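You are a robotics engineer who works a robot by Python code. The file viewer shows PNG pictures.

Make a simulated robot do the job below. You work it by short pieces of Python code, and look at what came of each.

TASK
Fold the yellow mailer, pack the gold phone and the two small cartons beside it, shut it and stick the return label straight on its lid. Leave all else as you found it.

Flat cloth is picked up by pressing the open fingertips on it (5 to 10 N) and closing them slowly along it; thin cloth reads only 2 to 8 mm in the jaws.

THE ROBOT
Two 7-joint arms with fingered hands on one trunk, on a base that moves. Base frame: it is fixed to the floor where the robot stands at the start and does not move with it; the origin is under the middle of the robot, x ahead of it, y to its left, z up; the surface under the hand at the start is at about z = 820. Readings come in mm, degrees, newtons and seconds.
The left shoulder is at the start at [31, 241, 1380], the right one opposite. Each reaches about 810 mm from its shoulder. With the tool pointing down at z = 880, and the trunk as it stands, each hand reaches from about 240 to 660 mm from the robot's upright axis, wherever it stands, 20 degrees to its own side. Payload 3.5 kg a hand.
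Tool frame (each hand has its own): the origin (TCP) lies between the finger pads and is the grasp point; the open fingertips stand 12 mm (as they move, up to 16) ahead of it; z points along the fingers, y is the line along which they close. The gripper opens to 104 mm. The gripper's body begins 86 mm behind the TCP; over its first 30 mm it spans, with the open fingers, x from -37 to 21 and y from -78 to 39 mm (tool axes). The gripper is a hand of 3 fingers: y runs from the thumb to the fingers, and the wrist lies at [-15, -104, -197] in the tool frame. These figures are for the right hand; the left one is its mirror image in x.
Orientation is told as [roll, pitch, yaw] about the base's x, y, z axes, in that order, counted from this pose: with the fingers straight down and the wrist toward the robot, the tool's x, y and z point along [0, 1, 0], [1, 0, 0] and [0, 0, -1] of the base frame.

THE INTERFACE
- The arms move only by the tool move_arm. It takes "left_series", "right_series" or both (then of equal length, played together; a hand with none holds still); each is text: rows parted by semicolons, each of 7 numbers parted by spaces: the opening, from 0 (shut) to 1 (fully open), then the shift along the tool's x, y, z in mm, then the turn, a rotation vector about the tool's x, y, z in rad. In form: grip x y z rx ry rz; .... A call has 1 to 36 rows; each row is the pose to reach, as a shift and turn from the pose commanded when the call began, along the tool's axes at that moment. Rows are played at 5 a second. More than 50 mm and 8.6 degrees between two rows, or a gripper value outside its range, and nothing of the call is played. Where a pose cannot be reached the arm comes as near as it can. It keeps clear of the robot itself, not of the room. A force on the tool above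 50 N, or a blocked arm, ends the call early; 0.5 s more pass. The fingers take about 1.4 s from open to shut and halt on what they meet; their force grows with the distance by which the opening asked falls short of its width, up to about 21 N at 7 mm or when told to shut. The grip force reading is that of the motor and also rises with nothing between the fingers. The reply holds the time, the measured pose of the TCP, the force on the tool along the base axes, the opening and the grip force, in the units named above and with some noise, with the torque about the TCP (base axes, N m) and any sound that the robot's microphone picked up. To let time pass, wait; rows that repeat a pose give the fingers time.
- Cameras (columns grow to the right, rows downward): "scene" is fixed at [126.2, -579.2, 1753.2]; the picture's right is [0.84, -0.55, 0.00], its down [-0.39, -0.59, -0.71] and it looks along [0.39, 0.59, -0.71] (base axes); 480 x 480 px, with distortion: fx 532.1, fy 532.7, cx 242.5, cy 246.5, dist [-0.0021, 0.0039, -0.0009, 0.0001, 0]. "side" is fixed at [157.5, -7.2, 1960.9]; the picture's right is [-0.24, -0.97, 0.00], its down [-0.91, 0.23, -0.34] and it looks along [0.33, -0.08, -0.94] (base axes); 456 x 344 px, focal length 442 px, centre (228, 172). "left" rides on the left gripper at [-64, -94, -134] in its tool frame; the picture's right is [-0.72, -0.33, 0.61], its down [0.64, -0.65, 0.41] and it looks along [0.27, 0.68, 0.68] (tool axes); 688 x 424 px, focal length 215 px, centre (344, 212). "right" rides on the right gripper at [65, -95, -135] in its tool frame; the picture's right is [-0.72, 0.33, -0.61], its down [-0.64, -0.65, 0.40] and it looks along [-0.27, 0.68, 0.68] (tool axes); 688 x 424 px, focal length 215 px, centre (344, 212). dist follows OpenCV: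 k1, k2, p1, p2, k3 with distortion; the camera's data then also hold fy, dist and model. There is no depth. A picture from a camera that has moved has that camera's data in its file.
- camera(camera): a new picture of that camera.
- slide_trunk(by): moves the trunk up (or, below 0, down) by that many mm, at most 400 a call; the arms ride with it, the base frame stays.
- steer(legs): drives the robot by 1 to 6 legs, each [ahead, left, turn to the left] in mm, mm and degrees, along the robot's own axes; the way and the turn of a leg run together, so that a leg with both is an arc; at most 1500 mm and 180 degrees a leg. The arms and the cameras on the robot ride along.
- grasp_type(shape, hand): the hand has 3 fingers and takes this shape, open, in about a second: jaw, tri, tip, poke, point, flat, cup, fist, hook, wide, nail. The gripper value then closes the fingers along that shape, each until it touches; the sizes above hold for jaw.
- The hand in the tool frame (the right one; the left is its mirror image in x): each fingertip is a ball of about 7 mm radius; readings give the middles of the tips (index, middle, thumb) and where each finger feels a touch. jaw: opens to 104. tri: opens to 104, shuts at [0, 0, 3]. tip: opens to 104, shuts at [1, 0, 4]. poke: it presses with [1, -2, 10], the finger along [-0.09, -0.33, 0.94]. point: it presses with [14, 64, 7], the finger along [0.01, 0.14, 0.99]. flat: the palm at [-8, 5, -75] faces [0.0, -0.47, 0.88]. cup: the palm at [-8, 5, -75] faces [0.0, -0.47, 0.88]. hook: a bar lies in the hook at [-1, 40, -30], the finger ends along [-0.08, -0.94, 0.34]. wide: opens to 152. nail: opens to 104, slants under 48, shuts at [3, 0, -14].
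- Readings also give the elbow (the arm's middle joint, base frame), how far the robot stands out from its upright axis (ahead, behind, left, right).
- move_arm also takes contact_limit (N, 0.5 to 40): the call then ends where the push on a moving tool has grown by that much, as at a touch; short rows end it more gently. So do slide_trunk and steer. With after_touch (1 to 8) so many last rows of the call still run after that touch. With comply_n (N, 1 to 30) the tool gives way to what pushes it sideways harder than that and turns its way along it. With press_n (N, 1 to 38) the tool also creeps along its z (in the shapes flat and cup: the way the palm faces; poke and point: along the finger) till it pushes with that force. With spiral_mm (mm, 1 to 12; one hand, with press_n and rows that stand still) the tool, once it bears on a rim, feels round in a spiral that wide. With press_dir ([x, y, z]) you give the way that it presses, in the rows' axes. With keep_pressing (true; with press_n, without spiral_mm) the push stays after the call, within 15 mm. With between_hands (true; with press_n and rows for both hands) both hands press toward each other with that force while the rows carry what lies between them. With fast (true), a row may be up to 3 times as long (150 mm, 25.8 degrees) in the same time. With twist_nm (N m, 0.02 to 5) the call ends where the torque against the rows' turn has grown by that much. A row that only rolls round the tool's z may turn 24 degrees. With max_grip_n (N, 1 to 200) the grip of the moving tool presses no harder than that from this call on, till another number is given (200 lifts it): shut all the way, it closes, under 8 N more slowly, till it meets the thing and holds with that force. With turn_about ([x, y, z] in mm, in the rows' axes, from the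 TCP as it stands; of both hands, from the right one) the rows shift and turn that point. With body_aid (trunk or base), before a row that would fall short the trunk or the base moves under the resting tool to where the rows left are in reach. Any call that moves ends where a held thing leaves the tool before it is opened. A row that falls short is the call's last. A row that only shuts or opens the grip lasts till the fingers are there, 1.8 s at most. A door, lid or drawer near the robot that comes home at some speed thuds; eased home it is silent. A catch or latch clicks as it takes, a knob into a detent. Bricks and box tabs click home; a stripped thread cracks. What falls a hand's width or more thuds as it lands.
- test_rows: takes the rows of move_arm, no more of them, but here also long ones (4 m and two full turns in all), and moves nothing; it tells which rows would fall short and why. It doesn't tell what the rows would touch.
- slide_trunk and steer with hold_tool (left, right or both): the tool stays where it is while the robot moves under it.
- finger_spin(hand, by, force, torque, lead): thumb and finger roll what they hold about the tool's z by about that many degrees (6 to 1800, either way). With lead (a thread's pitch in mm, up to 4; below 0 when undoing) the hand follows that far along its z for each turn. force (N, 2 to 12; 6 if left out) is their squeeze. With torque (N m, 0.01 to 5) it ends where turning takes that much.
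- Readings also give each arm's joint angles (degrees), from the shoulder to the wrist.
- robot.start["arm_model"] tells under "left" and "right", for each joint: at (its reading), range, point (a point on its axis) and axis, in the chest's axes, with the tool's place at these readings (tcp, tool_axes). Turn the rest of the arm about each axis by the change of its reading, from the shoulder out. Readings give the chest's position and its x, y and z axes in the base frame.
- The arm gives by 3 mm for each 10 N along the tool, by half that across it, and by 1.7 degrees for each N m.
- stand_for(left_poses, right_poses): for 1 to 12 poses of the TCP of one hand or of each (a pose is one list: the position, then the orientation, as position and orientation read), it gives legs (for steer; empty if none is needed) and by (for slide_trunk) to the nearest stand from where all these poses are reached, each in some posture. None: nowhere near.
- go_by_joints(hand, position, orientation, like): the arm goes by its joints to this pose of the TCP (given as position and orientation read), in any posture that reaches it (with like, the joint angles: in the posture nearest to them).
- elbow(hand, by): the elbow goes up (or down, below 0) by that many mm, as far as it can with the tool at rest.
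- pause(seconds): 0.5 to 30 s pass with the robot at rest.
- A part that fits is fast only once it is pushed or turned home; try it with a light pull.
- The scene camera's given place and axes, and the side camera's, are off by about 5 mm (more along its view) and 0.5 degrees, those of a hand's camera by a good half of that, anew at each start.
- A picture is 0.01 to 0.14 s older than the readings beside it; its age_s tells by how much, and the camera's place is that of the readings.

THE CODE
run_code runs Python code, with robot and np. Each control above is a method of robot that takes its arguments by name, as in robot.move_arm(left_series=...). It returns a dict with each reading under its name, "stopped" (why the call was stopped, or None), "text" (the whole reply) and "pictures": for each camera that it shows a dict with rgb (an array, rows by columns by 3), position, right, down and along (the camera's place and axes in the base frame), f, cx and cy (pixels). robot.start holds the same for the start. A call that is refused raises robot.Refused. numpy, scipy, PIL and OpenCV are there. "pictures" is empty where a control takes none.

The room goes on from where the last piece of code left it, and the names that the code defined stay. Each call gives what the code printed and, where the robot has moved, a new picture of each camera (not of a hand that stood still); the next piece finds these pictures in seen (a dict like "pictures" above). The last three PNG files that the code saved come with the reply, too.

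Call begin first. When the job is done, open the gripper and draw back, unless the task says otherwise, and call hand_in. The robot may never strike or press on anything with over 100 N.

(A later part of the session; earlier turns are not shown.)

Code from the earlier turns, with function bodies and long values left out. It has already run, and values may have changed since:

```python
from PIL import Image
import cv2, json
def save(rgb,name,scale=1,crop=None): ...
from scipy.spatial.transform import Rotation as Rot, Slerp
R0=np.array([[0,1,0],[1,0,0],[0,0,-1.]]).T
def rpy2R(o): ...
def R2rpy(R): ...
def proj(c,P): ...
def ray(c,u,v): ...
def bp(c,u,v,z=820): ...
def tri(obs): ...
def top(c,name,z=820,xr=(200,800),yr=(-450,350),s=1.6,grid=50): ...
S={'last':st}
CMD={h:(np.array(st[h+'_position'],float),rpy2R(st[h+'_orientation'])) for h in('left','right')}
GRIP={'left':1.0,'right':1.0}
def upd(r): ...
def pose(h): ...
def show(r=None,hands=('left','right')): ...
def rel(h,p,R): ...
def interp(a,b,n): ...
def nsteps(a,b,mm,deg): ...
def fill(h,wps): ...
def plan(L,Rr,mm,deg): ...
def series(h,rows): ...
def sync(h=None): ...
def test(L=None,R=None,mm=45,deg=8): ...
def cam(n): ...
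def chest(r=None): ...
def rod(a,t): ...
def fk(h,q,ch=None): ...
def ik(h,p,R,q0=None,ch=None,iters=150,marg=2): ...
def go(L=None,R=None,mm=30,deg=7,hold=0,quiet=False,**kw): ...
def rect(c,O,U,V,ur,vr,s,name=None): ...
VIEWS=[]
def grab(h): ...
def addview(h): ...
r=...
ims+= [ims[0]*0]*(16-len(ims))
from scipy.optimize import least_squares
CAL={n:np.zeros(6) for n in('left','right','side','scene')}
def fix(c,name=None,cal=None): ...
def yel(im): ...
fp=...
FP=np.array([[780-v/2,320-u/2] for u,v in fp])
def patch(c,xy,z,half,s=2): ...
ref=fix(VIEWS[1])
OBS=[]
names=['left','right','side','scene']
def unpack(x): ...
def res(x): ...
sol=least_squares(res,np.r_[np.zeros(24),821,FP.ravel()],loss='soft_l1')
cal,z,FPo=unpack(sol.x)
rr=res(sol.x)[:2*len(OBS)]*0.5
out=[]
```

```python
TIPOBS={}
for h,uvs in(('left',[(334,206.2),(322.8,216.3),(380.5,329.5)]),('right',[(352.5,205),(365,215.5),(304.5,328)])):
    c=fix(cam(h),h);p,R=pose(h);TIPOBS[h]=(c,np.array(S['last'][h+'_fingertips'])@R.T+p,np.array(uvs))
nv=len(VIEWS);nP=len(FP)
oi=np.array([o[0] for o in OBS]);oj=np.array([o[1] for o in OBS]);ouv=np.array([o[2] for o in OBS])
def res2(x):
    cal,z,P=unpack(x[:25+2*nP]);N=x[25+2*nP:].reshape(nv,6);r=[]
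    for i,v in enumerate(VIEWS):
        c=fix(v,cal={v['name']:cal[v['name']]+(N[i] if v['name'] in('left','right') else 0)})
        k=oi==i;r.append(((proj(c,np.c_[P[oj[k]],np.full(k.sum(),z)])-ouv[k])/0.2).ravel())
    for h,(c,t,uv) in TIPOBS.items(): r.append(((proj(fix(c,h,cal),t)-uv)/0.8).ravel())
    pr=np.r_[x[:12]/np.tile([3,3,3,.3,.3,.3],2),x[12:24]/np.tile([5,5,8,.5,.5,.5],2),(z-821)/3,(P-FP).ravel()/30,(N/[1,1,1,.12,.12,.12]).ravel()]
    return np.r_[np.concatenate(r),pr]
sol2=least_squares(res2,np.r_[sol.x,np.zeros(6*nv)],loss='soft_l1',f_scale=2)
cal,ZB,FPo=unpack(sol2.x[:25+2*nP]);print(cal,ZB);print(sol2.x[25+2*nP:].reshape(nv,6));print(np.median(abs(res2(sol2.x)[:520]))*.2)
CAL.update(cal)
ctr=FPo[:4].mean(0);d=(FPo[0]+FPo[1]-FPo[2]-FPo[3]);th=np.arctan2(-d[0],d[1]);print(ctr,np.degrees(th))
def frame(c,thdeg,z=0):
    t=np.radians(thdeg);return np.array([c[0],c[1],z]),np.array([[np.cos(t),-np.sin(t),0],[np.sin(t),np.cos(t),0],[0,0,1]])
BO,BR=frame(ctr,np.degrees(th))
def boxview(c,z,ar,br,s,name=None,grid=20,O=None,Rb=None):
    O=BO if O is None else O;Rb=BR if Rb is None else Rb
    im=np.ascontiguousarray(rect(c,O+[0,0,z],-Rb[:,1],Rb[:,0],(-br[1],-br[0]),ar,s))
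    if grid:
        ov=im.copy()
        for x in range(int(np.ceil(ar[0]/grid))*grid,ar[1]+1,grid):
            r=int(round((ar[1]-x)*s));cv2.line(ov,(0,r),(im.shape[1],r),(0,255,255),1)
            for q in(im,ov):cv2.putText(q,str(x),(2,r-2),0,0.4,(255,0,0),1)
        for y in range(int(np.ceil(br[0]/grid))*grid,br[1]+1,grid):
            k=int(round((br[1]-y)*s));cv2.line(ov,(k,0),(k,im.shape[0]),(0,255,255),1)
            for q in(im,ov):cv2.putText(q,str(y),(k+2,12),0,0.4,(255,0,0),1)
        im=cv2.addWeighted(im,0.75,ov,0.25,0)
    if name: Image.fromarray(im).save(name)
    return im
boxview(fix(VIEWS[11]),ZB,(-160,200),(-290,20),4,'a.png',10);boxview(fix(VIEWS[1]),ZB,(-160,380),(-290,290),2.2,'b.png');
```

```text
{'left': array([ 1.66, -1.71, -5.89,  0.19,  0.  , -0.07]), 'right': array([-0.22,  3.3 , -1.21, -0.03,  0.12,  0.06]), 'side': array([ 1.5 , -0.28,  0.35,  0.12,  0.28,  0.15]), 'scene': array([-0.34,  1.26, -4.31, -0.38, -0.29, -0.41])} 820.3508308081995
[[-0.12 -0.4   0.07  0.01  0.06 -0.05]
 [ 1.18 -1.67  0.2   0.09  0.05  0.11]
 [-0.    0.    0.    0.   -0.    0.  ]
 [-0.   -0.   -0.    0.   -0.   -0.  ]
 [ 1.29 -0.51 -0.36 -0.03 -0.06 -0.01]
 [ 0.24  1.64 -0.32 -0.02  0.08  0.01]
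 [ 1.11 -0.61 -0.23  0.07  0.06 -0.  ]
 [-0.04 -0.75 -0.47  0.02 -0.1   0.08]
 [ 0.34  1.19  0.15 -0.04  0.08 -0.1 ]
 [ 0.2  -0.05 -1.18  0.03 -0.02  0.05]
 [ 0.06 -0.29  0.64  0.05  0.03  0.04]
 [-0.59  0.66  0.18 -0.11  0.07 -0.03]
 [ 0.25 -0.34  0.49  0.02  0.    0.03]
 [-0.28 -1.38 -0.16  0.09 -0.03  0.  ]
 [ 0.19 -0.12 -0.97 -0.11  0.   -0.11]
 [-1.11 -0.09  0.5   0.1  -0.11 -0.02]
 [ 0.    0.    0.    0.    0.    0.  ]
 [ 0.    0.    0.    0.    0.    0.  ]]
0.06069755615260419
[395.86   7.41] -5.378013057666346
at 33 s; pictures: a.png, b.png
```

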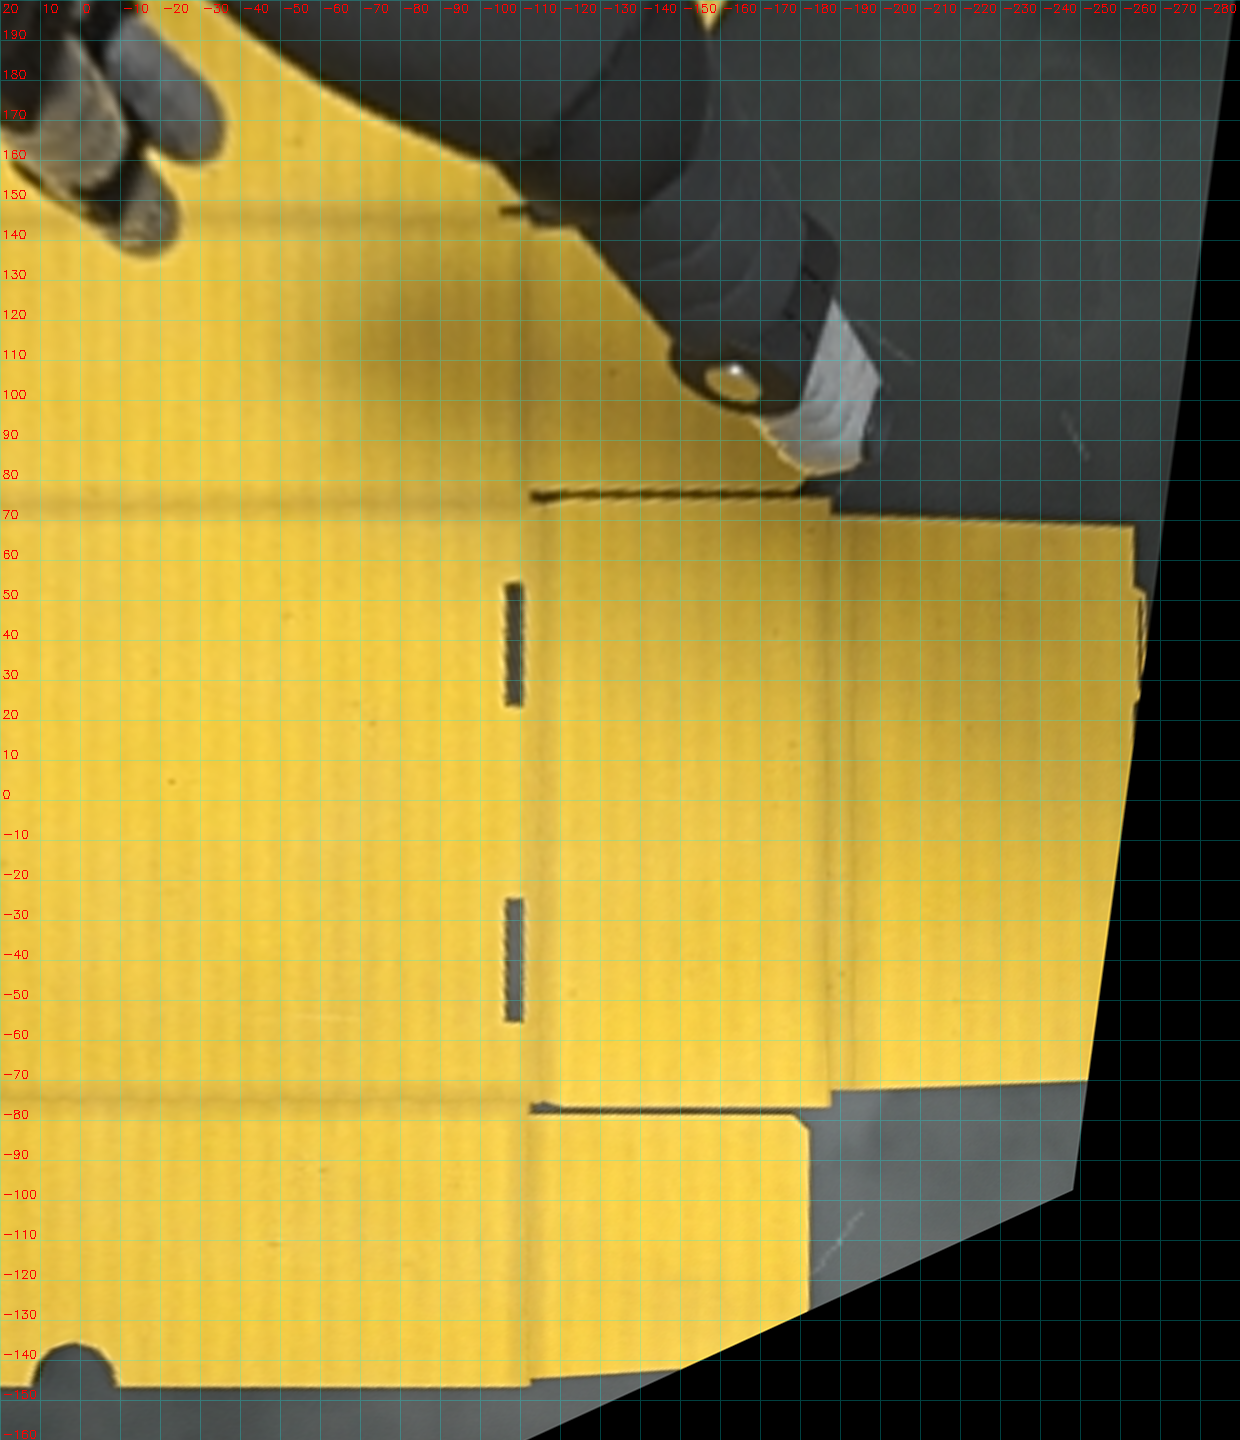

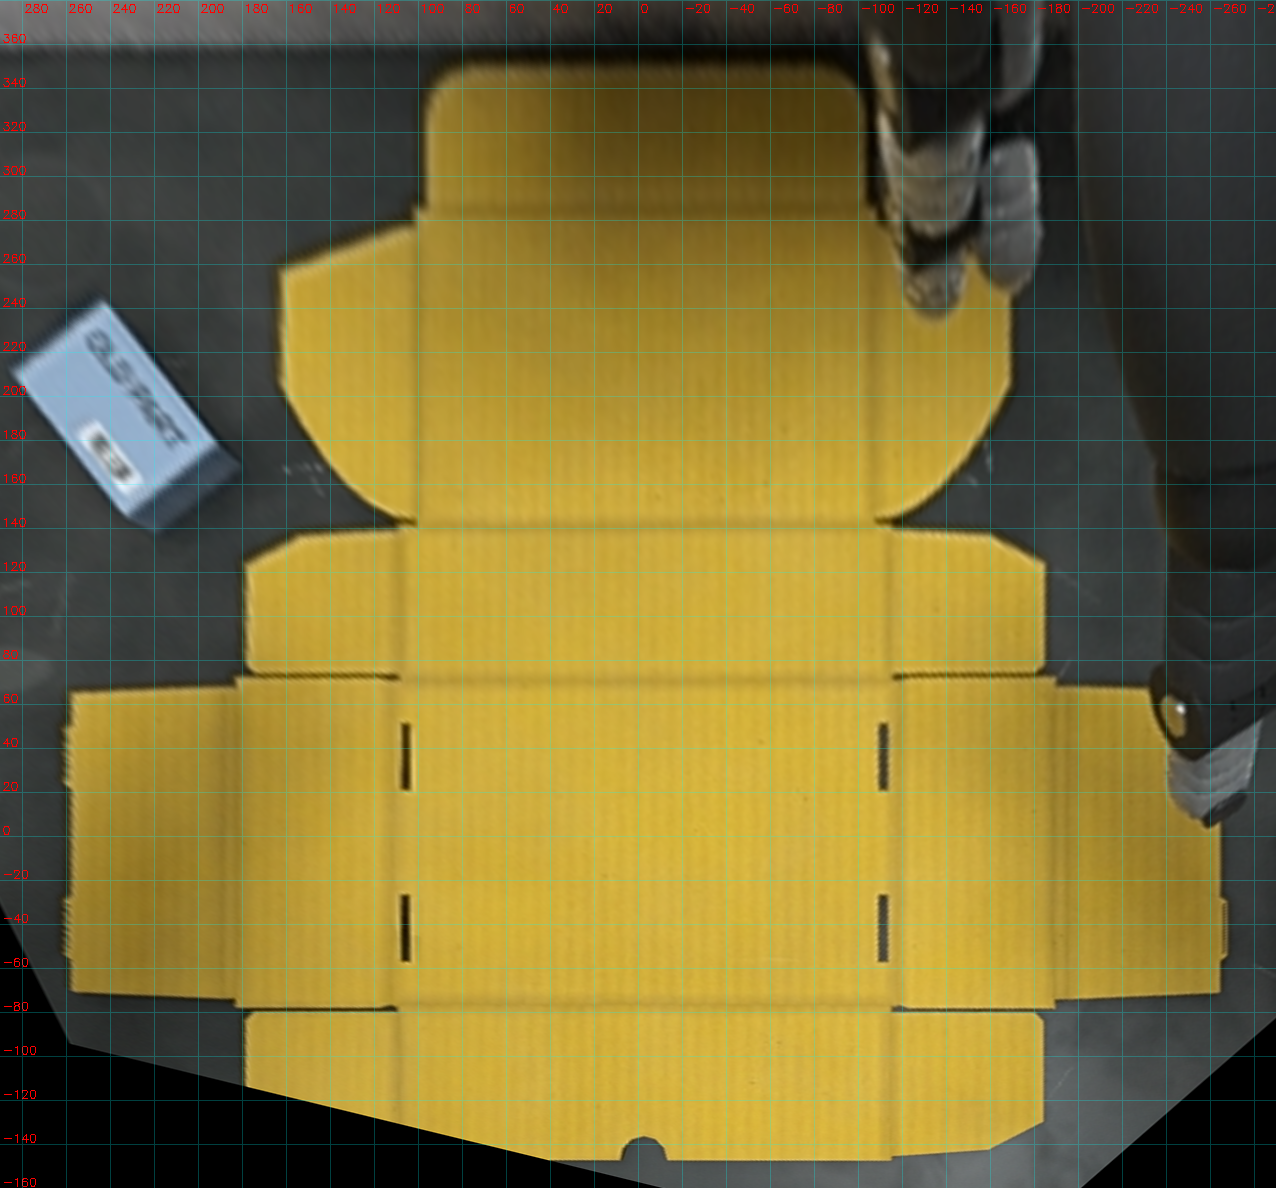

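```python
def C(n):
    return fix(cam(n),n)
def virt(c,target,name=None,fov=50,size=700,up=(0,0,1)):
    d=np.asarray(target,float)-c['position'];d/=np.linalg.norm(d)
    rt=np.cross(d,up);rt/=np.linalg.norm(rt);dn=np.cross(d,rt)
    f=size/2/np.tan(np.radians(fov/2));g=(np.arange(size)+0.5-size/2)/f
    Y,X=np.meshgrid(g,g,indexing='ij')
    uv=proj(c,c['position']+100*(d+X[...,None]*rt+Y[...,None]*dn)).astype(np.float32)
    im=cv2.remap(c['rgb'],uv[...,0]-0.5,uv[...,1]-0.5,cv2.INTER_CUBIC)
    v=dict(position=c['position'],right=rt,down=dn,along=d,f=f,cx=size/2,cy=size/2,rgb=im)
    if name: Image.fromarray(im).save(name)
    return v
def tips(h,r=None):
    r=r or S['last'];p,R=np.array(r[h+'_position']),rpy2R(r[h+'_orientation']);return np.array(r[h+'_fingertips'])@R.T+p
test(L=[([470,170,930],[0,-25,-60])],R=[([400,-50,1010],[0,0,0])])
go(L=[([470,170,930],[0,-25,-60])],R=[([400,-50,1010],[0,0,0])])
c=C('left');virt(c,[400,-50,1060],'a.png');print(c['position'])
```

```text
every row is in reach
left fingertips at the last pose, as now bent (base frame): [[493.0, 122.0, 952.0], [508.0, 129.0, 951.0], [445.0, 217.0, 903.0]]
right fingertips at the last pose, as now bent (base frame): [[459.0, -45.0, 1006.0], [460.0, -62.0, 1005.0], [342.0, -51.0, 1007.0]]
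t 35.6 stopped None
  left [470.6, 169.9, 930.1] [0.0, -25.1, -60.1] F [-0.4, 0.5, 0.5] op 103.9 gf 0.1
  right [399.7, -51.8, 1008.4] [-0.1, 0.0, 0.0] F [-0.7, 0.6, -0.6] op 103.5 gf 0.2
[ 338.4   263.03 1012.15]
at 36 s; pictures: scene, right, left, side, a.png
```

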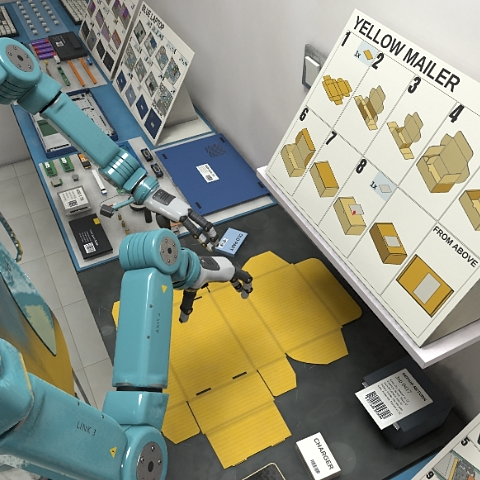

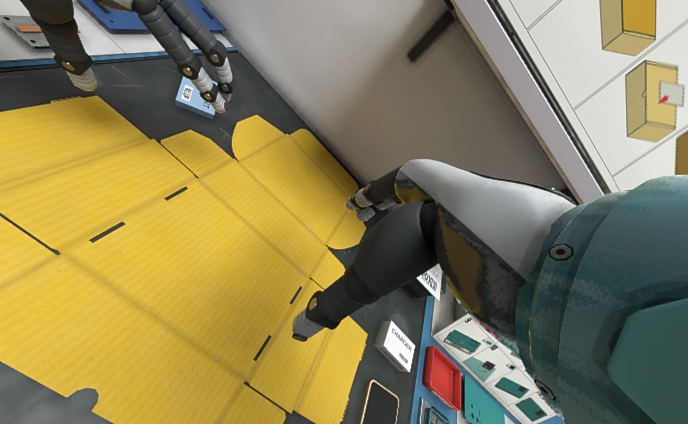

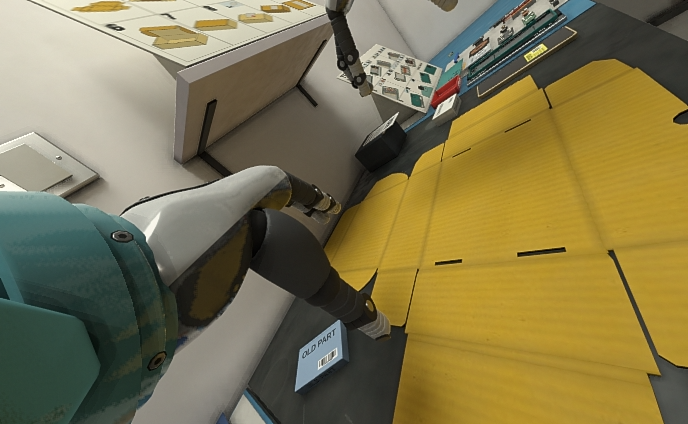

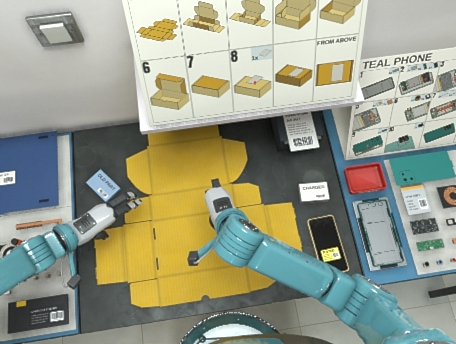

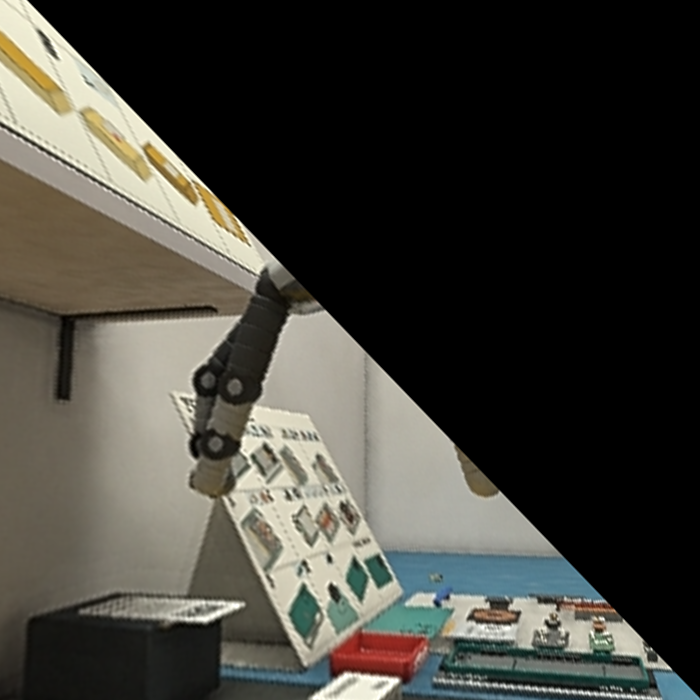

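```python
go(L=[([480,200,950],[0,-35,-75])],R=[([400,30,900],[0,0,0])])
SH={}
def shape(h,s):
    r=upd(robot.grasp_type(shape=s,hand=h));GRIP[h]=1.0;return r
def side_of(tag):
    c=C('left');p,R=pose('right')
    im=np.ascontiguousarray(rect(c,p,R[:,1]*-1,-R[:,2],(-90,110),(-25,150),2.3))
    for t in S['last']['right_fingertips']:
        cv2.circle(im,(int((-t[1]+90)*2.3),int((150+t[2])*2.3)),16,(255,0,0),1)
    cv2.drawMarker(im,(int(90*2.3),int(150*2.3)),(0,255,0))
    cv2.putText(im,tag,(5,20),0,0.7,(255,0,0),2);SH[tag]=im
    print(tag,S['last']['right_opening'],S['last']['right_fingertips'])
side_of('jaw1')
go(R=[(None,None,0.1)],hold=2,quiet=True);side_of('jaw.1')
shape('right','nail');side_of('nail1')
go(R=[(None,None,0.4)],hold=2,quiet=True);side_of('nail.4')
go(R=[(None,None,0.2)],hold=2,quiet=True);side_of('nail.2')
go(R=[(None,None,0.0)],hold=2,quiet=True);side_of('nail0')
shape('right','poke');side_of('poke')
shape('right','point');side_of('point')
shape('right','flat');side_of('flat')
L=list(SH.values());Image.fromarray(np.vstack([np.hstack(L[i:i+3]) for i in(0,3,6)])).save('a.png')
```

```text
t 37.3 stopped None
  left [480.7, 200.8, 950.2] [0.2, -35.1, -75.0] F [0.3, -0.4, 0.7] op 103.9 gf 0.0
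  right [400.9, 30.5, 899.4] [0.0, 0.0, 0.1] F [-0.6, -0.4, 0.2] op 103.5 gf 0.0
jaw1 103.5 [[6.1, 57.5, 2.8], [-10.8, 58.5, 4.2], [0.8, -59.1, 1.9]]
jaw.1 9.1 [[5.6, 11.9, 4.0], [-10.6, 11.6, 4.9], [0.3, -11.7, 2.6]]
nail1 91.7 [[-0.5, 57.5, 2.1], [-9.1, -4.1, -43.8], [-0.1, -58.5, 1.7]]
nail.4 43.0 [[0.2, 27.7, -13.9], [-9.0, -3.8, -46.4], [1.1, -27.8, -15.1]]
nail.2 20.2 [[2.6, 18.1, -13.7], [-9.0, -3.8, -46.4], [3.1, -18.6, -14.4]]
nail0 0.0 [[5.1, 2.5, -14.3], [-8.8, -4.9, -50.5], [1.2, -6.0, -15.0]]
poke 0.0 [[2.1, 4.2, 4.1], [-9.6, -3.8, -41.1], [11.6, 1.3, -40.0]]
point 0.0 [[14.3, 64.6, -1.0], [-9.6, -7.6, -55.2], [18.0, 33.8, -28.4]]
flat 96.0 [[11.1, 94.4, -24.0], [-11.6, 100.1, -12.9], [41.3, 56.3, -46.8]]
at 52 s; pictures: scene, right, left, side, a.png
```

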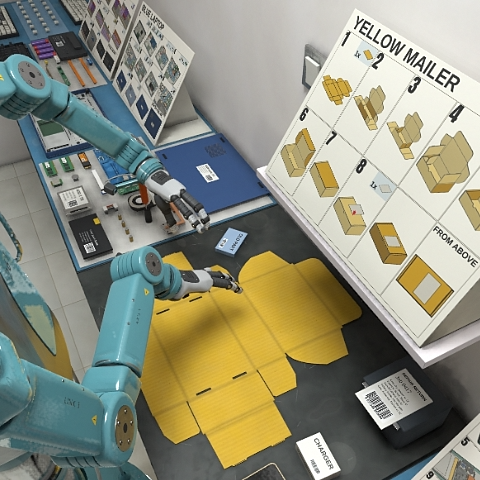

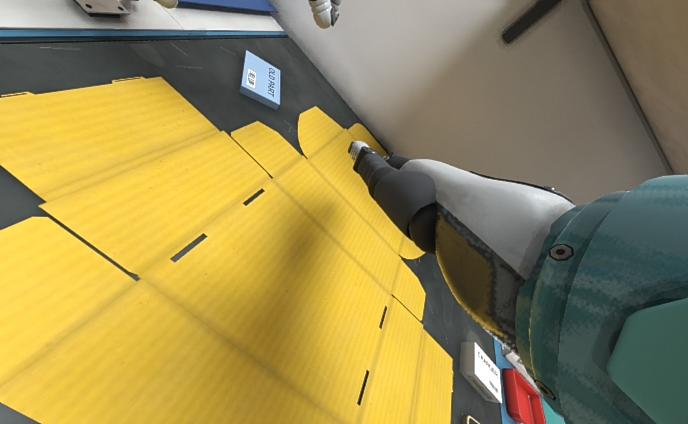

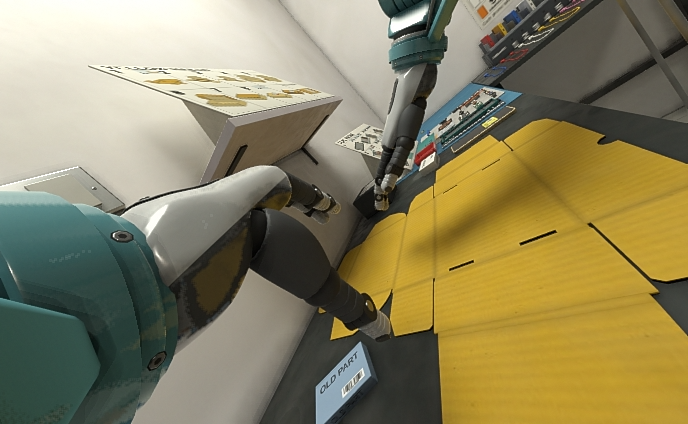

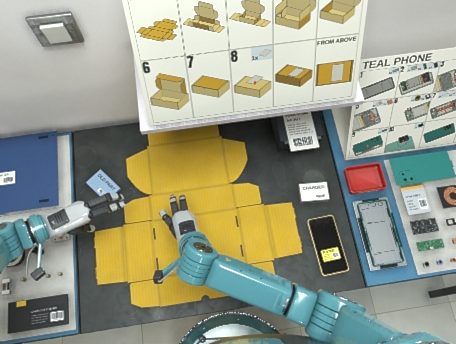

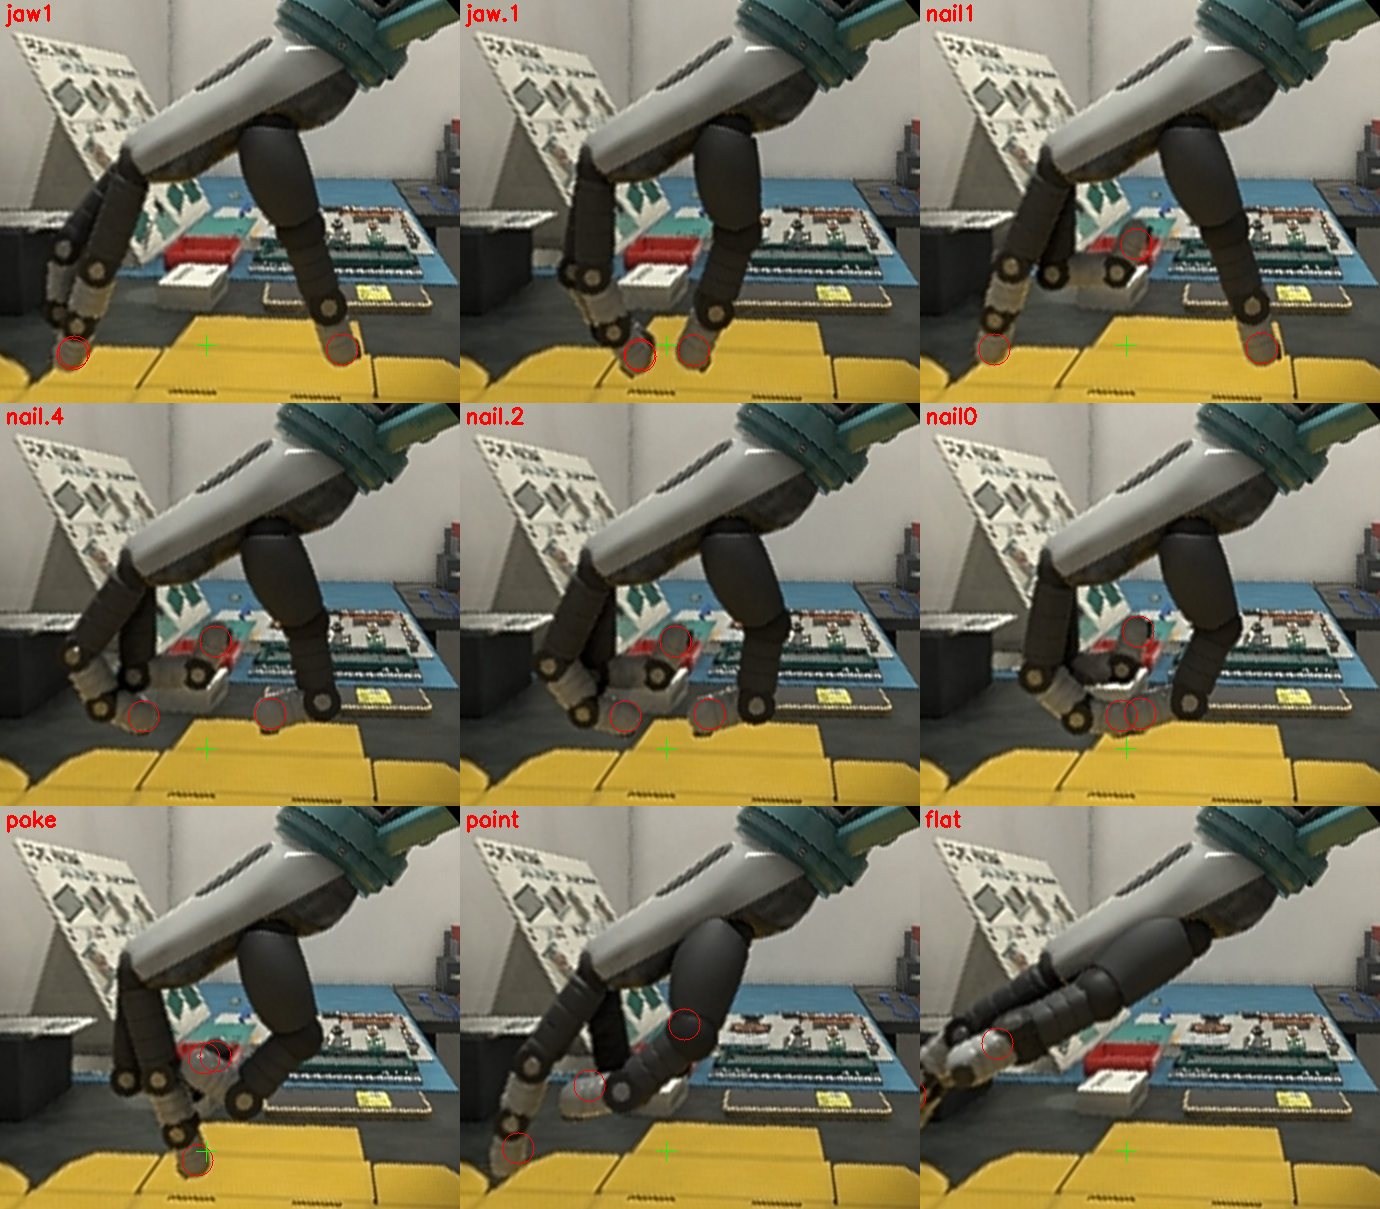

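```python
TH=np.degrees(th);ZT=819.0
def B(a,b,z=0): return BO+BR@np.array([a,b,0.])+[0,0,ZT+z]
def toB(p): return (np.asarray(p)-BO-[0,0,ZT])@BR
def O(yaw=0,pitch=0,roll=0): return BR@Rot.from_euler('xyz',[roll,pitch,yaw],degrees=True).as_matrix()@R0
def at(pt,R,off): return np.asarray(pt,float)-R@np.asarray(off,float)
def rep(h,r=None):
    r=r or S['last']
    print(h,'tcp',toB(r[h+'_position']),'tips',np.round(toB(tips(h,r)),1).tolist(),'F',np.array(r[h+'_contact_force'])@BR,'op',r[h+'_opening'],{k:v for k,v in r.items() if k.startswith(h) and ('touch' in k or 'mean' in k)})
np.set_printoptions(precision=1)
go(R=[([380,-120,930],[0,0,0])],quiet=True)
shape('right','nail');go(R=[(None,None,0.42)],hold=1,quiet=True)
go(L=[(B(40,150,100),O(-75,0),0.5),(B(35,65,30),O(-75,0))],quiet=True)
r=go(L=[(B(35,65,0),)],mm=3,contact_limit=3);rep('left');print(r['text'])
```

```text
t 61.3 stopped stopped in row 7 (left hand): the force on the tool changed by as much as was asked; the commanded pose now lies on the row's line, as far along as the tool got
  left [438.1, 69.9, 835.1] [-0.1, 0.0, -80.2] F [0.2, -0.9, 0.1] op 52.1 gf 0.1
  >> ["stopped in row 7 (left hand): the force on the tool changed by as much as was asked; the commanded pose now lies on the row's line, as far along as the tool got"]
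left tcp [36.2 66.2 16.1] tips [[38.8, 32.7, 11.9], [56.0, 37.4, 12.1], [28.5, 98.2, 13.3]] F [ 0.3 -0.9  0.1] op 52.1 {}
time_s: 61.3
left_position: [438.1, 69.9, 835.1]
left_orientation: [-0.1, 0.0, -80.2]
left_contact_force: [0.2, -0.9, 0.1]
left_ft_torque: [-0.03, 0.01, 0.04]
left_opening: 52.1
left_finger_force: 0.1
left_shape: jaw
left_fingertips: [[-6.2, 33.0, 4.2], [11.6, 33.0, 4.0], [1.0, -32.9, 2.8]]
left_joint angles: [70.0, 12.4, -135.3, 56.4, -3.9, 19.0, 77.5]
left_elbow: [303.0, 287.1, 1251.7]
right_position: [380.0, -119.1, 928.9]
right_orientation: [-0.1, 0.2, 0.1]
right_contact_force: [0.1, 0.8, -0.3]
right_ft_torque: [0.0, -0.01, 0.0]
right_opening: 44.0
right_finger_force: 0.0
right_shape: nail
right_fingertips: [[1.2, 28.9, -13.2], [-9.1, -3.6, -46.2], [1.4, -29.8, -14.9]]
right_joint angles: [10.1, 24.0, -46.1, 112.9, -5.7, -76.8, 51.6]
right_elbow: [92.4, -344.0, 1102.3]
left joints allow a turn about the tool's z of: [30.0, -160.0]
trunk travel left (down, up): [-475.0, 279.0]
robot x, y, heading: [-0.4, -2.1, -0.1]
stands out: [487.0, 240.0, 362.0, 415.0]
chest position: [9.9, -0.4, 1381.1]
chest axes: [[0.9996, 0.0, -0.0298], [0.0, 1.0, 0.0], [0.0298, 0.0, 0.9996]]
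stopped in row 7 (left hand): the force on the tool changed by as much as was asked; the commanded pose now lies on the row's line, as far along as the tool got
at 61 s; pictures: scene, right, left, side
```

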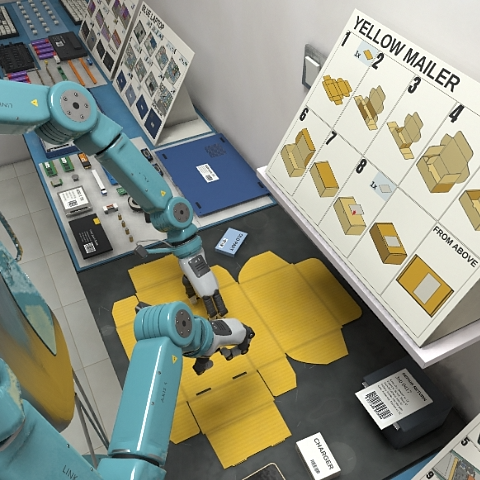

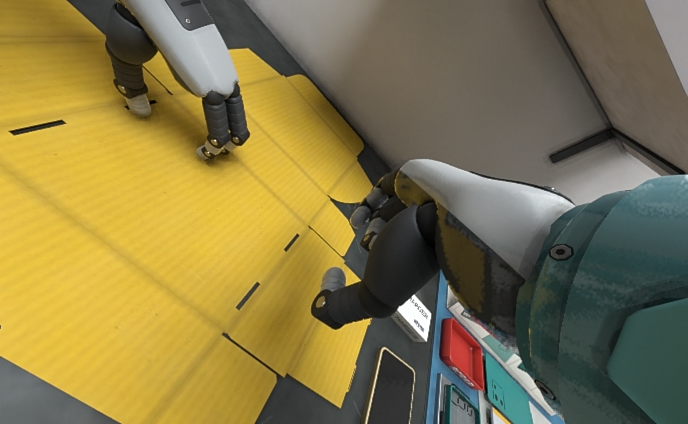

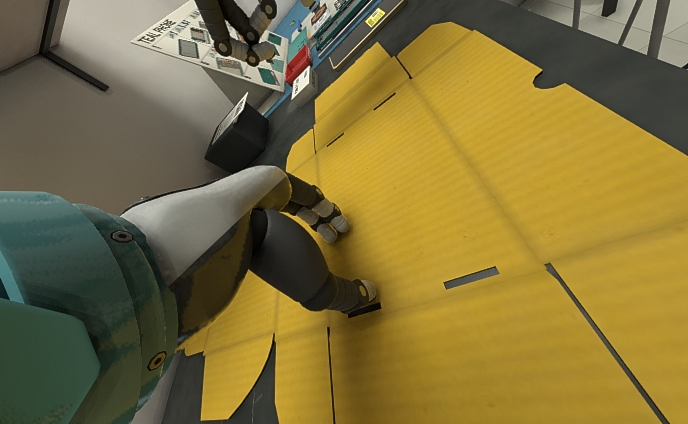

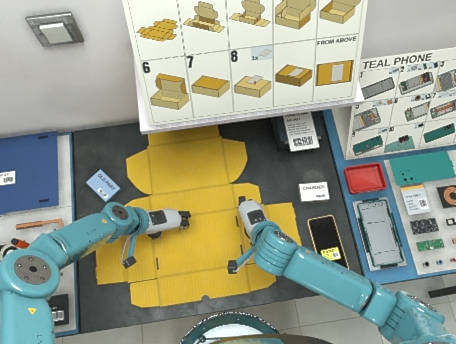

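```python
def F(h): return np.array(S['last'][h+'_contact_force'])@BR
def step(h,d,n=1,lim=None,hold=1,pr=True,**kw):
    for i in range(n):
        w=[(CMD[h][0]+BR@np.array(d,float),)]
        r=go(**{('L' if h=='left' else 'R'):w},hold=hold,quiet=True,**kw)
        if pr: print(' cmd',toB(CMD[h][0]),'meas',toB(r[h+'_position']),'F',F(h),[v for k,v in r.items() if k.startswith(h) and 'touch' in k])
        if r['stopped'] or (lim and np.linalg.norm(F(h))>lim): break
    return r
r=step('left',[0,0,-1],12,lim=9);print(r['text'])
```

```text
cmd [36.2 66.2 15.1] meas [36.2 66.2 16. ] F [ 0.5 -1.1  1.7] [[[-10.7, 34.9, 13.0], [8.8, 31.8, 11.7], [-3.8, -37.8, 11.9]]]
 cmd [36.2 66.2 14.1] meas [36.3 64.7 15.9] F [-0.9 -1.1  6.7] [[[-9.4, 36.3, 12.2], [7.8, 31.3, 12.7], [-3.2, -38.2, 12.0]]]
 cmd [36.2 66.2 13.1] meas [35.4 64.2 15.1] F [-0.7 -0.5  6.7] [[None, [9.2, 31.4, 12.1], [-3.8, -39.3, 11.9]]]
  !! left off by 3.9 mm 0.2 deg [-0.5 -1.8  3.4]
 cmd [36.2 66.2 12.1] meas [35.9 64.3 15.5] F [-1.7  0.9 11.9] [[[-10.3, 35.2, 12.1], [9.3, 31.4, 12.5], [-3.9, -37.9, 11.6]]]
time_s: 63.8
left_position: [437.6, 68.1, 834.5]
left_orientation: [-0.2, -0.2, -80.3]
left_contact_force: [-1.6, 1.1, 11.9]
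left_ft_torque: [0.15, 0.11, -0.04]
left_opening: 52.0
left_finger_force: 0.1
left_shape: jaw
left_fingertips: [[-6.2, 33.0, 4.2], [11.6, 33.0, 4.0], [-0.2, -34.1, 2.5]]
left_touch: [[-10.3, 35.2, 12.1], [9.3, 31.4, 12.5], [-3.9, -37.9, 11.6]]
left_joint angles: [69.8, 12.2, -135.1, 55.8, -3.9, 19.4, 77.5]
left_elbow: [301.9, 284.8, 1253.1]
right_position: [380.2, -120.1, 928.5]
right_orientation: [-0.1, 0.1, 0.1]
right_contact_force: [-0.4, -0.3, 0.3]
right_ft_torque: [0.02, -0.01, -0.01]
right_opening: 44.0
right_finger_force: 0.0
right_shape: nail
right_fingertips: [[1.2, 28.9, -13.2], [-9.1, -3.6, -46.2], [1.4, -29.8, -14.9]]
right_joint angles: [10.1, 24.0, -46.1, 112.9, -5.7, -76.8, 51.6]
right_elbow: [92.4, -344.0, 1102.3]
left joints allow a turn about the tool's z of: [30.0, -160.0]
trunk travel left (down, up): [-475.0, 279.0]
robot x, y, heading: [-0.4, -2.1, -0.1]
stands out: [488.0, 240.0, 361.0, 415.0]
chest position: [10.1, 0.6, 1380.9]
chest axes: [[0.9996, 0.0, -0.0291], [0.0, 1.0, 0.0], [0.0291, 0.0, 0.9996]]
at 64 s; pictures: scene, side
```

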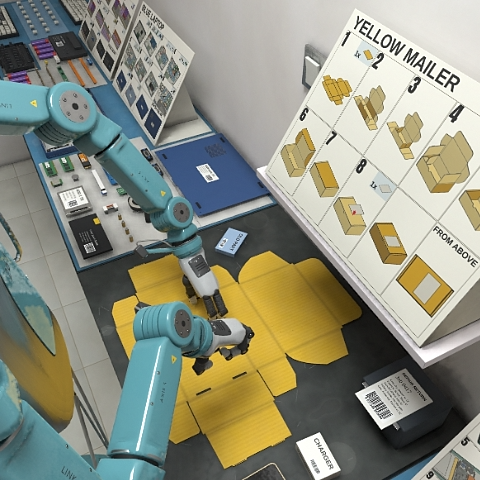

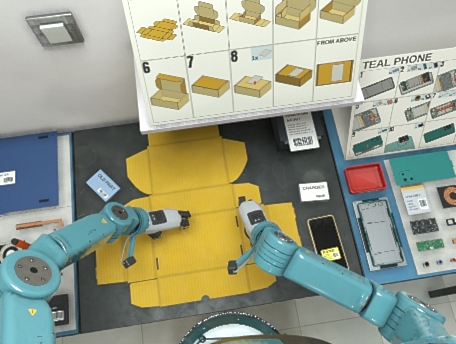

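```python
ZT=820.5
Rn=O(0,-3);TN=np.array([1.4,-29.8,-14.9])
w=[(at(B(-120,-70,60),Rn,TN),Rn),(at(B(-159,-55,22),Rn,TN),Rn)]
test(R=w)
go(R=w,quiet=True);rep('right')
r=go(R=[(at(B(-159,-55,2),Rn,TN),Rn)],mm=2,contact_limit=2);rep('right')
r=step('right',[0,0,-0.7],4,lim=2.5);rep('right')
virt(C('right'),B(-146,-55,0),'a.png',fov=50)
```

```text
every row is in reach
right fingertips at the last pose, as now bent (base frame): [[290.0, -39.0, 843.0], [255.0, -45.0, 874.0], [232.0, -33.0, 841.0]]
right tcp [-129.8  -56.8    8.5] tips [[-101.6, -55.7, 23.1], [-135.7, -66.0, 54.4], [-160.3, -55.4, 21.9]] F [0.3 0.7 0.2] op 44.1 {}
t 68.8 stopped stopped in row 8 (right hand): the force on the tool changed by as much as was asked; the commanded pose now lies on the row's line, as far along as the tool got
  right [263.5, -36.4, 815.2] [0.1, -2.9, -5.4] F [0.0, 0.5, 0.8] op 44.1 gf 0.0
  >> ["stopped in row 8 (right hand): the force on the tool changed by as much as was asked; the commanded pose now lies on the row's line, as far along as the tool got"]
right tcp [-127.7  -56.    -5.3] tips [[-99.5, -54.9, 9.3], [-133.6, -65.2, 40.6], [-158.2, -54.6, 8.1]] F [-0.   0.5  0.8] op 44.1 {'right_touch': [[5.3, 25.2, -5.5], None, None]}
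 cmd [-127.7  -56.    -6. ] meas [-127.3  -55.7   -5.1] F [ 0.3 -0.3  2.8] [[[5.6, 26.0, -6.5], None, None]]
right tcp [-127.3  -55.7   -5.1] tips [[-99.2, -54.5, 9.6], [-133.4, -64.9, 40.8], [-157.9, -54.4, 8.2]] F [ 0.3 -0.3  2.8] op 43.8 {'right_touch': [[5.6, 26.0, -6.5], None, None]}
at 69 s; pictures: scene, right, side, a.png
```

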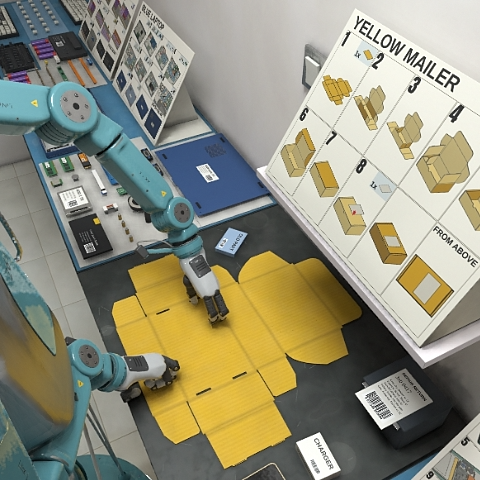

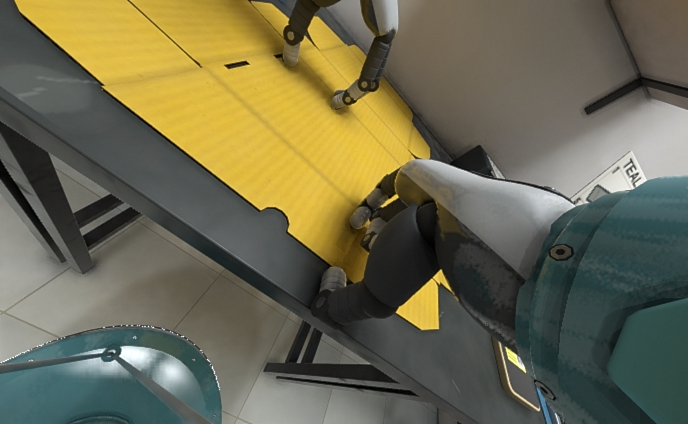

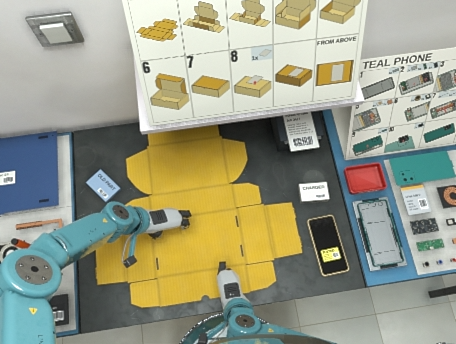

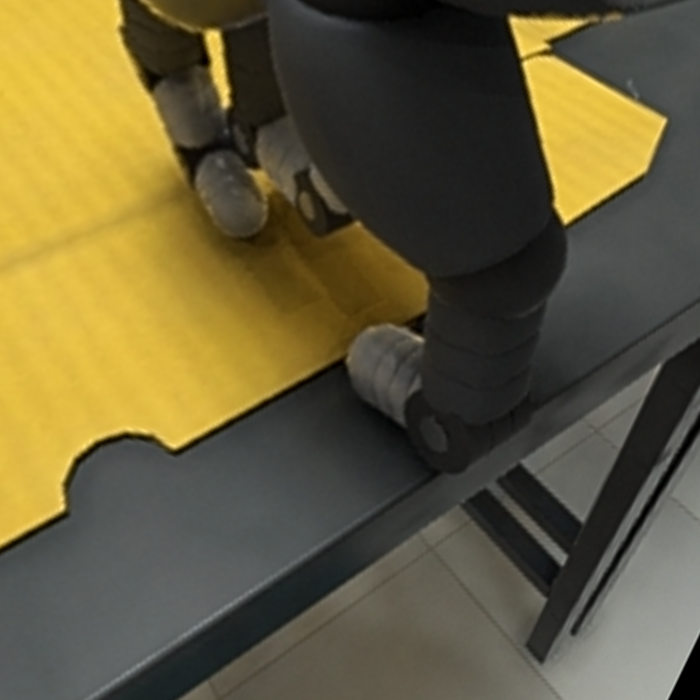

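```python
Rn=O(0,-8)
go(R=[(at(B(-159,-55,12),Rn,TN),Rn)],quiet=True,hold=1);rep('right')
r=step('right',[0,0,-1],8,lim=1.8);rep('right')
r=step('right',[2,0,0],7,lim=5);rep('right')
virt(C('right'),B(-146,-55,0),'a.png',fov=50)
```

```text
right tcp [-128.6  -57.6    1.7] tips [[-101.8, -56.9, 18.6], [-138.7, -66.6, 47.0], [-160.2, -56.2, 12.2]] F [-0.1 -0.1 -0.3] op 43.2 {}
 cmd [-127.4  -56.4    0.4] meas [-128.4  -56.9    0.5] F [0.2 0.1 0.2] []
 cmd [-127.4  -56.4   -0.6] meas [-129.6  -56.8   -0.7] F [ 0.8  0.7 -0.4] []
 cmd [-127.4  -56.4   -1.6] meas [-127.8  -57.6   -3.6] F [0.2 0.7 0.7] []
 cmd [-127.4  -56.4   -2.6] meas [-128.   -57.7   -2.3] F [-1.1  0.1  1.2] [[None, None, [-3.5, -33.0, -6.8]]]
 cmd [-127.4  -56.4   -3.6] meas [-127.9  -57.7   -2.2] F [ 0.5 -0.5  0. ] [[None, None, [-3.4, -32.8, -7.4]]]
 cmd [-127.4  -56.4   -4.6] meas [-129.3  -55.5   -3. ] F [ 0.3 -0.6  4.6] [[None, None, [-3.1, -32.5, -7.1]]]
right tcp [-129.3  -55.5   -3. ] tips [[-102.5, -53.6, 14.5], [-139.3, -64.4, 42.3], [-159.9, -54.6, 8.0]] F [ 0.3 -0.6  4.6] op 44.1 {'right_touch': [None, None, [-3.1, -32.5, -7.1]]}
  !! right off by 3.4 mm 0.2 deg [-2.2 -1.7  1.9]
 cmd [-125.4  -56.4   -4.6] meas [-127.5  -58.3   -2.7] F [-1.   0.2  2.3] [[None, None, [-3.3, -32.9, -7.4]]]
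 cmd [-123.4  -56.4   -4.6] meas [-125.3  -55.8   -4.5] F [-0.6  0.7  4.5] [[None, None, [-2.8, -32.6, -6.3]]]
 cmd [-121.4  -56.4   -4.6] meas [-122.7  -56.4   -3.1] F [-1.5 -0.   3.6] [[None, None, [-2.8, -33.2, -7.4]]]
 cmd [-119.4  -56.4   -4.6] meas [-120.5  -56.5   -4.1] F [-2.   0.7  6.7] [[None, None, [-3.1, -32.1, -7.8]]]
right tcp [-120.5  -56.5   -4.1] tips [[-93.6, -54.6, 13.3], [-130.3, -65.4, 41.2], [-152.4, -55.2, 7.4]] F [-2.   0.7  6.7] op 43.4 {'right_touch': [None, None, [-3.1, -32.1, -7.8]]}
at 76 s; pictures: scene, right, side, a.png
```

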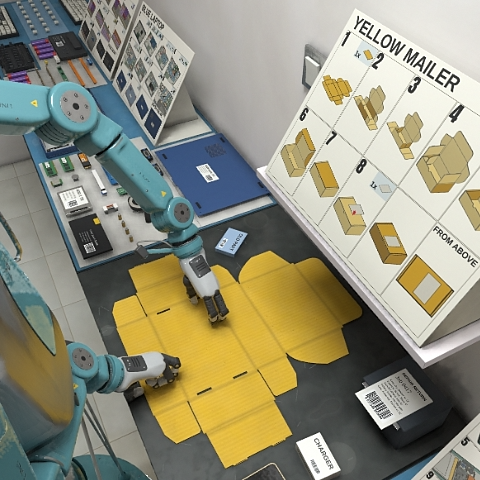

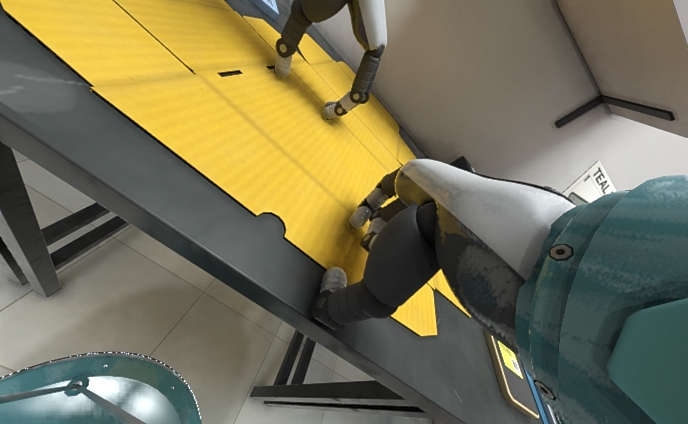

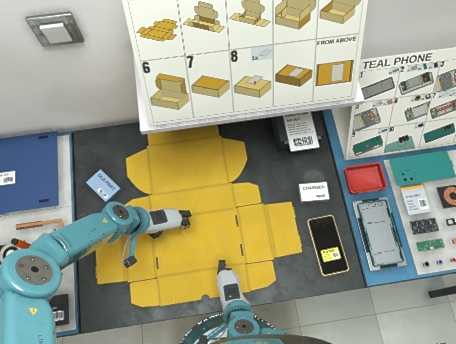

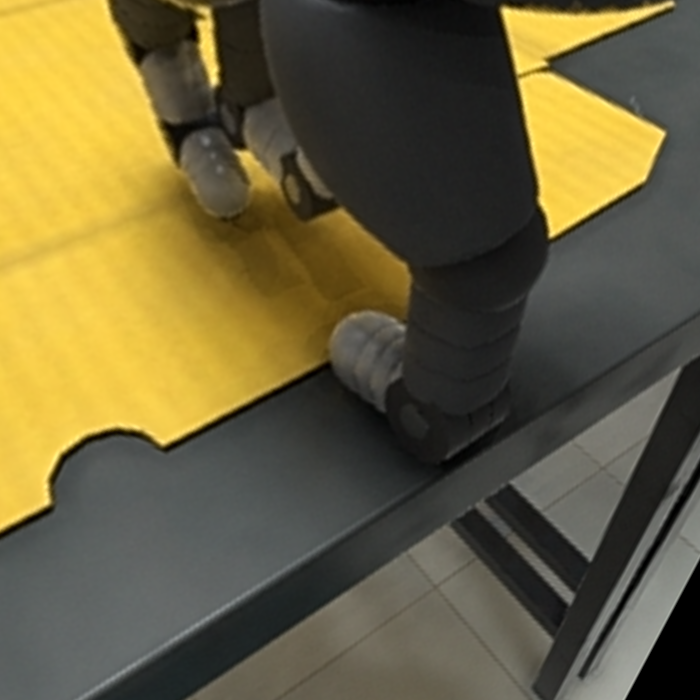

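```python
r=step('right',[0,0,0.5],1)
r=step('right',[1.5,0,0],5,lim=7.5);rep('right');rep('left')
virt(C('right'),B(-146,-55,0),'a.png',fov=50)
```

```text
cmd [-119.4  -56.4   -4.1] meas [-120.8  -56.1   -3. ] F [-1.7 -0.6  3.8] [[None, None, [-3.7, -32.1, -6.7]]]
 cmd [-117.9  -56.4   -4.1] meas [-120.4  -56.2   -3. ] F [-2.3 -0.3  6.4] [[None, None, [-1.8, -31.9, -7.3]]]
 cmd [-116.4  -56.4   -4.1] meas [-116.7  -57.2   -2.7] F [-2.2 -0.8  2.8] [[None, None, [-2.6, -32.2, -6.9]]]
 cmd [-114.9  -56.4   -4.1] meas [-117.3  -57.    -3.2] F [-0.9  0.4  5.8] [[None, None, [-3.0, -32.2, -7.5]]]
 cmd [-113.4  -56.4   -4.1] meas [-114.5  -56.    -3. ] F [-2.4  0.2  6. ] [[None, None, [-2.3, -31.8, -6.1]]]
 cmd [-111.9  -56.4   -4.1] meas [-113.9  -56.9   -2.9] F [-1.  -0.1  2.1] [[None, None, [-3.1, -30.9, -7.4]]]
right tcp [-113.9  -56.9   -2.9] tips [[-87.0, -55.1, 14.5], [-123.8, -65.9, 42.4], [-144.8, -55.8, 8.1]] F [-1.  -0.1  2.1] op 44.2 {'right_touch': [None, None, [-3.1, -30.9, -7.4]]}
left tcp [36.9 63.1 15. ] tips [[39.5, 29.6, 10.8], [56.0, 33.8, 11.2], [27.8, 96.3, 12.4]] F [-0.1 -0.4 -1.7] op 52.6 {}
at 80 s; pictures: scene, right, side, a.png
```

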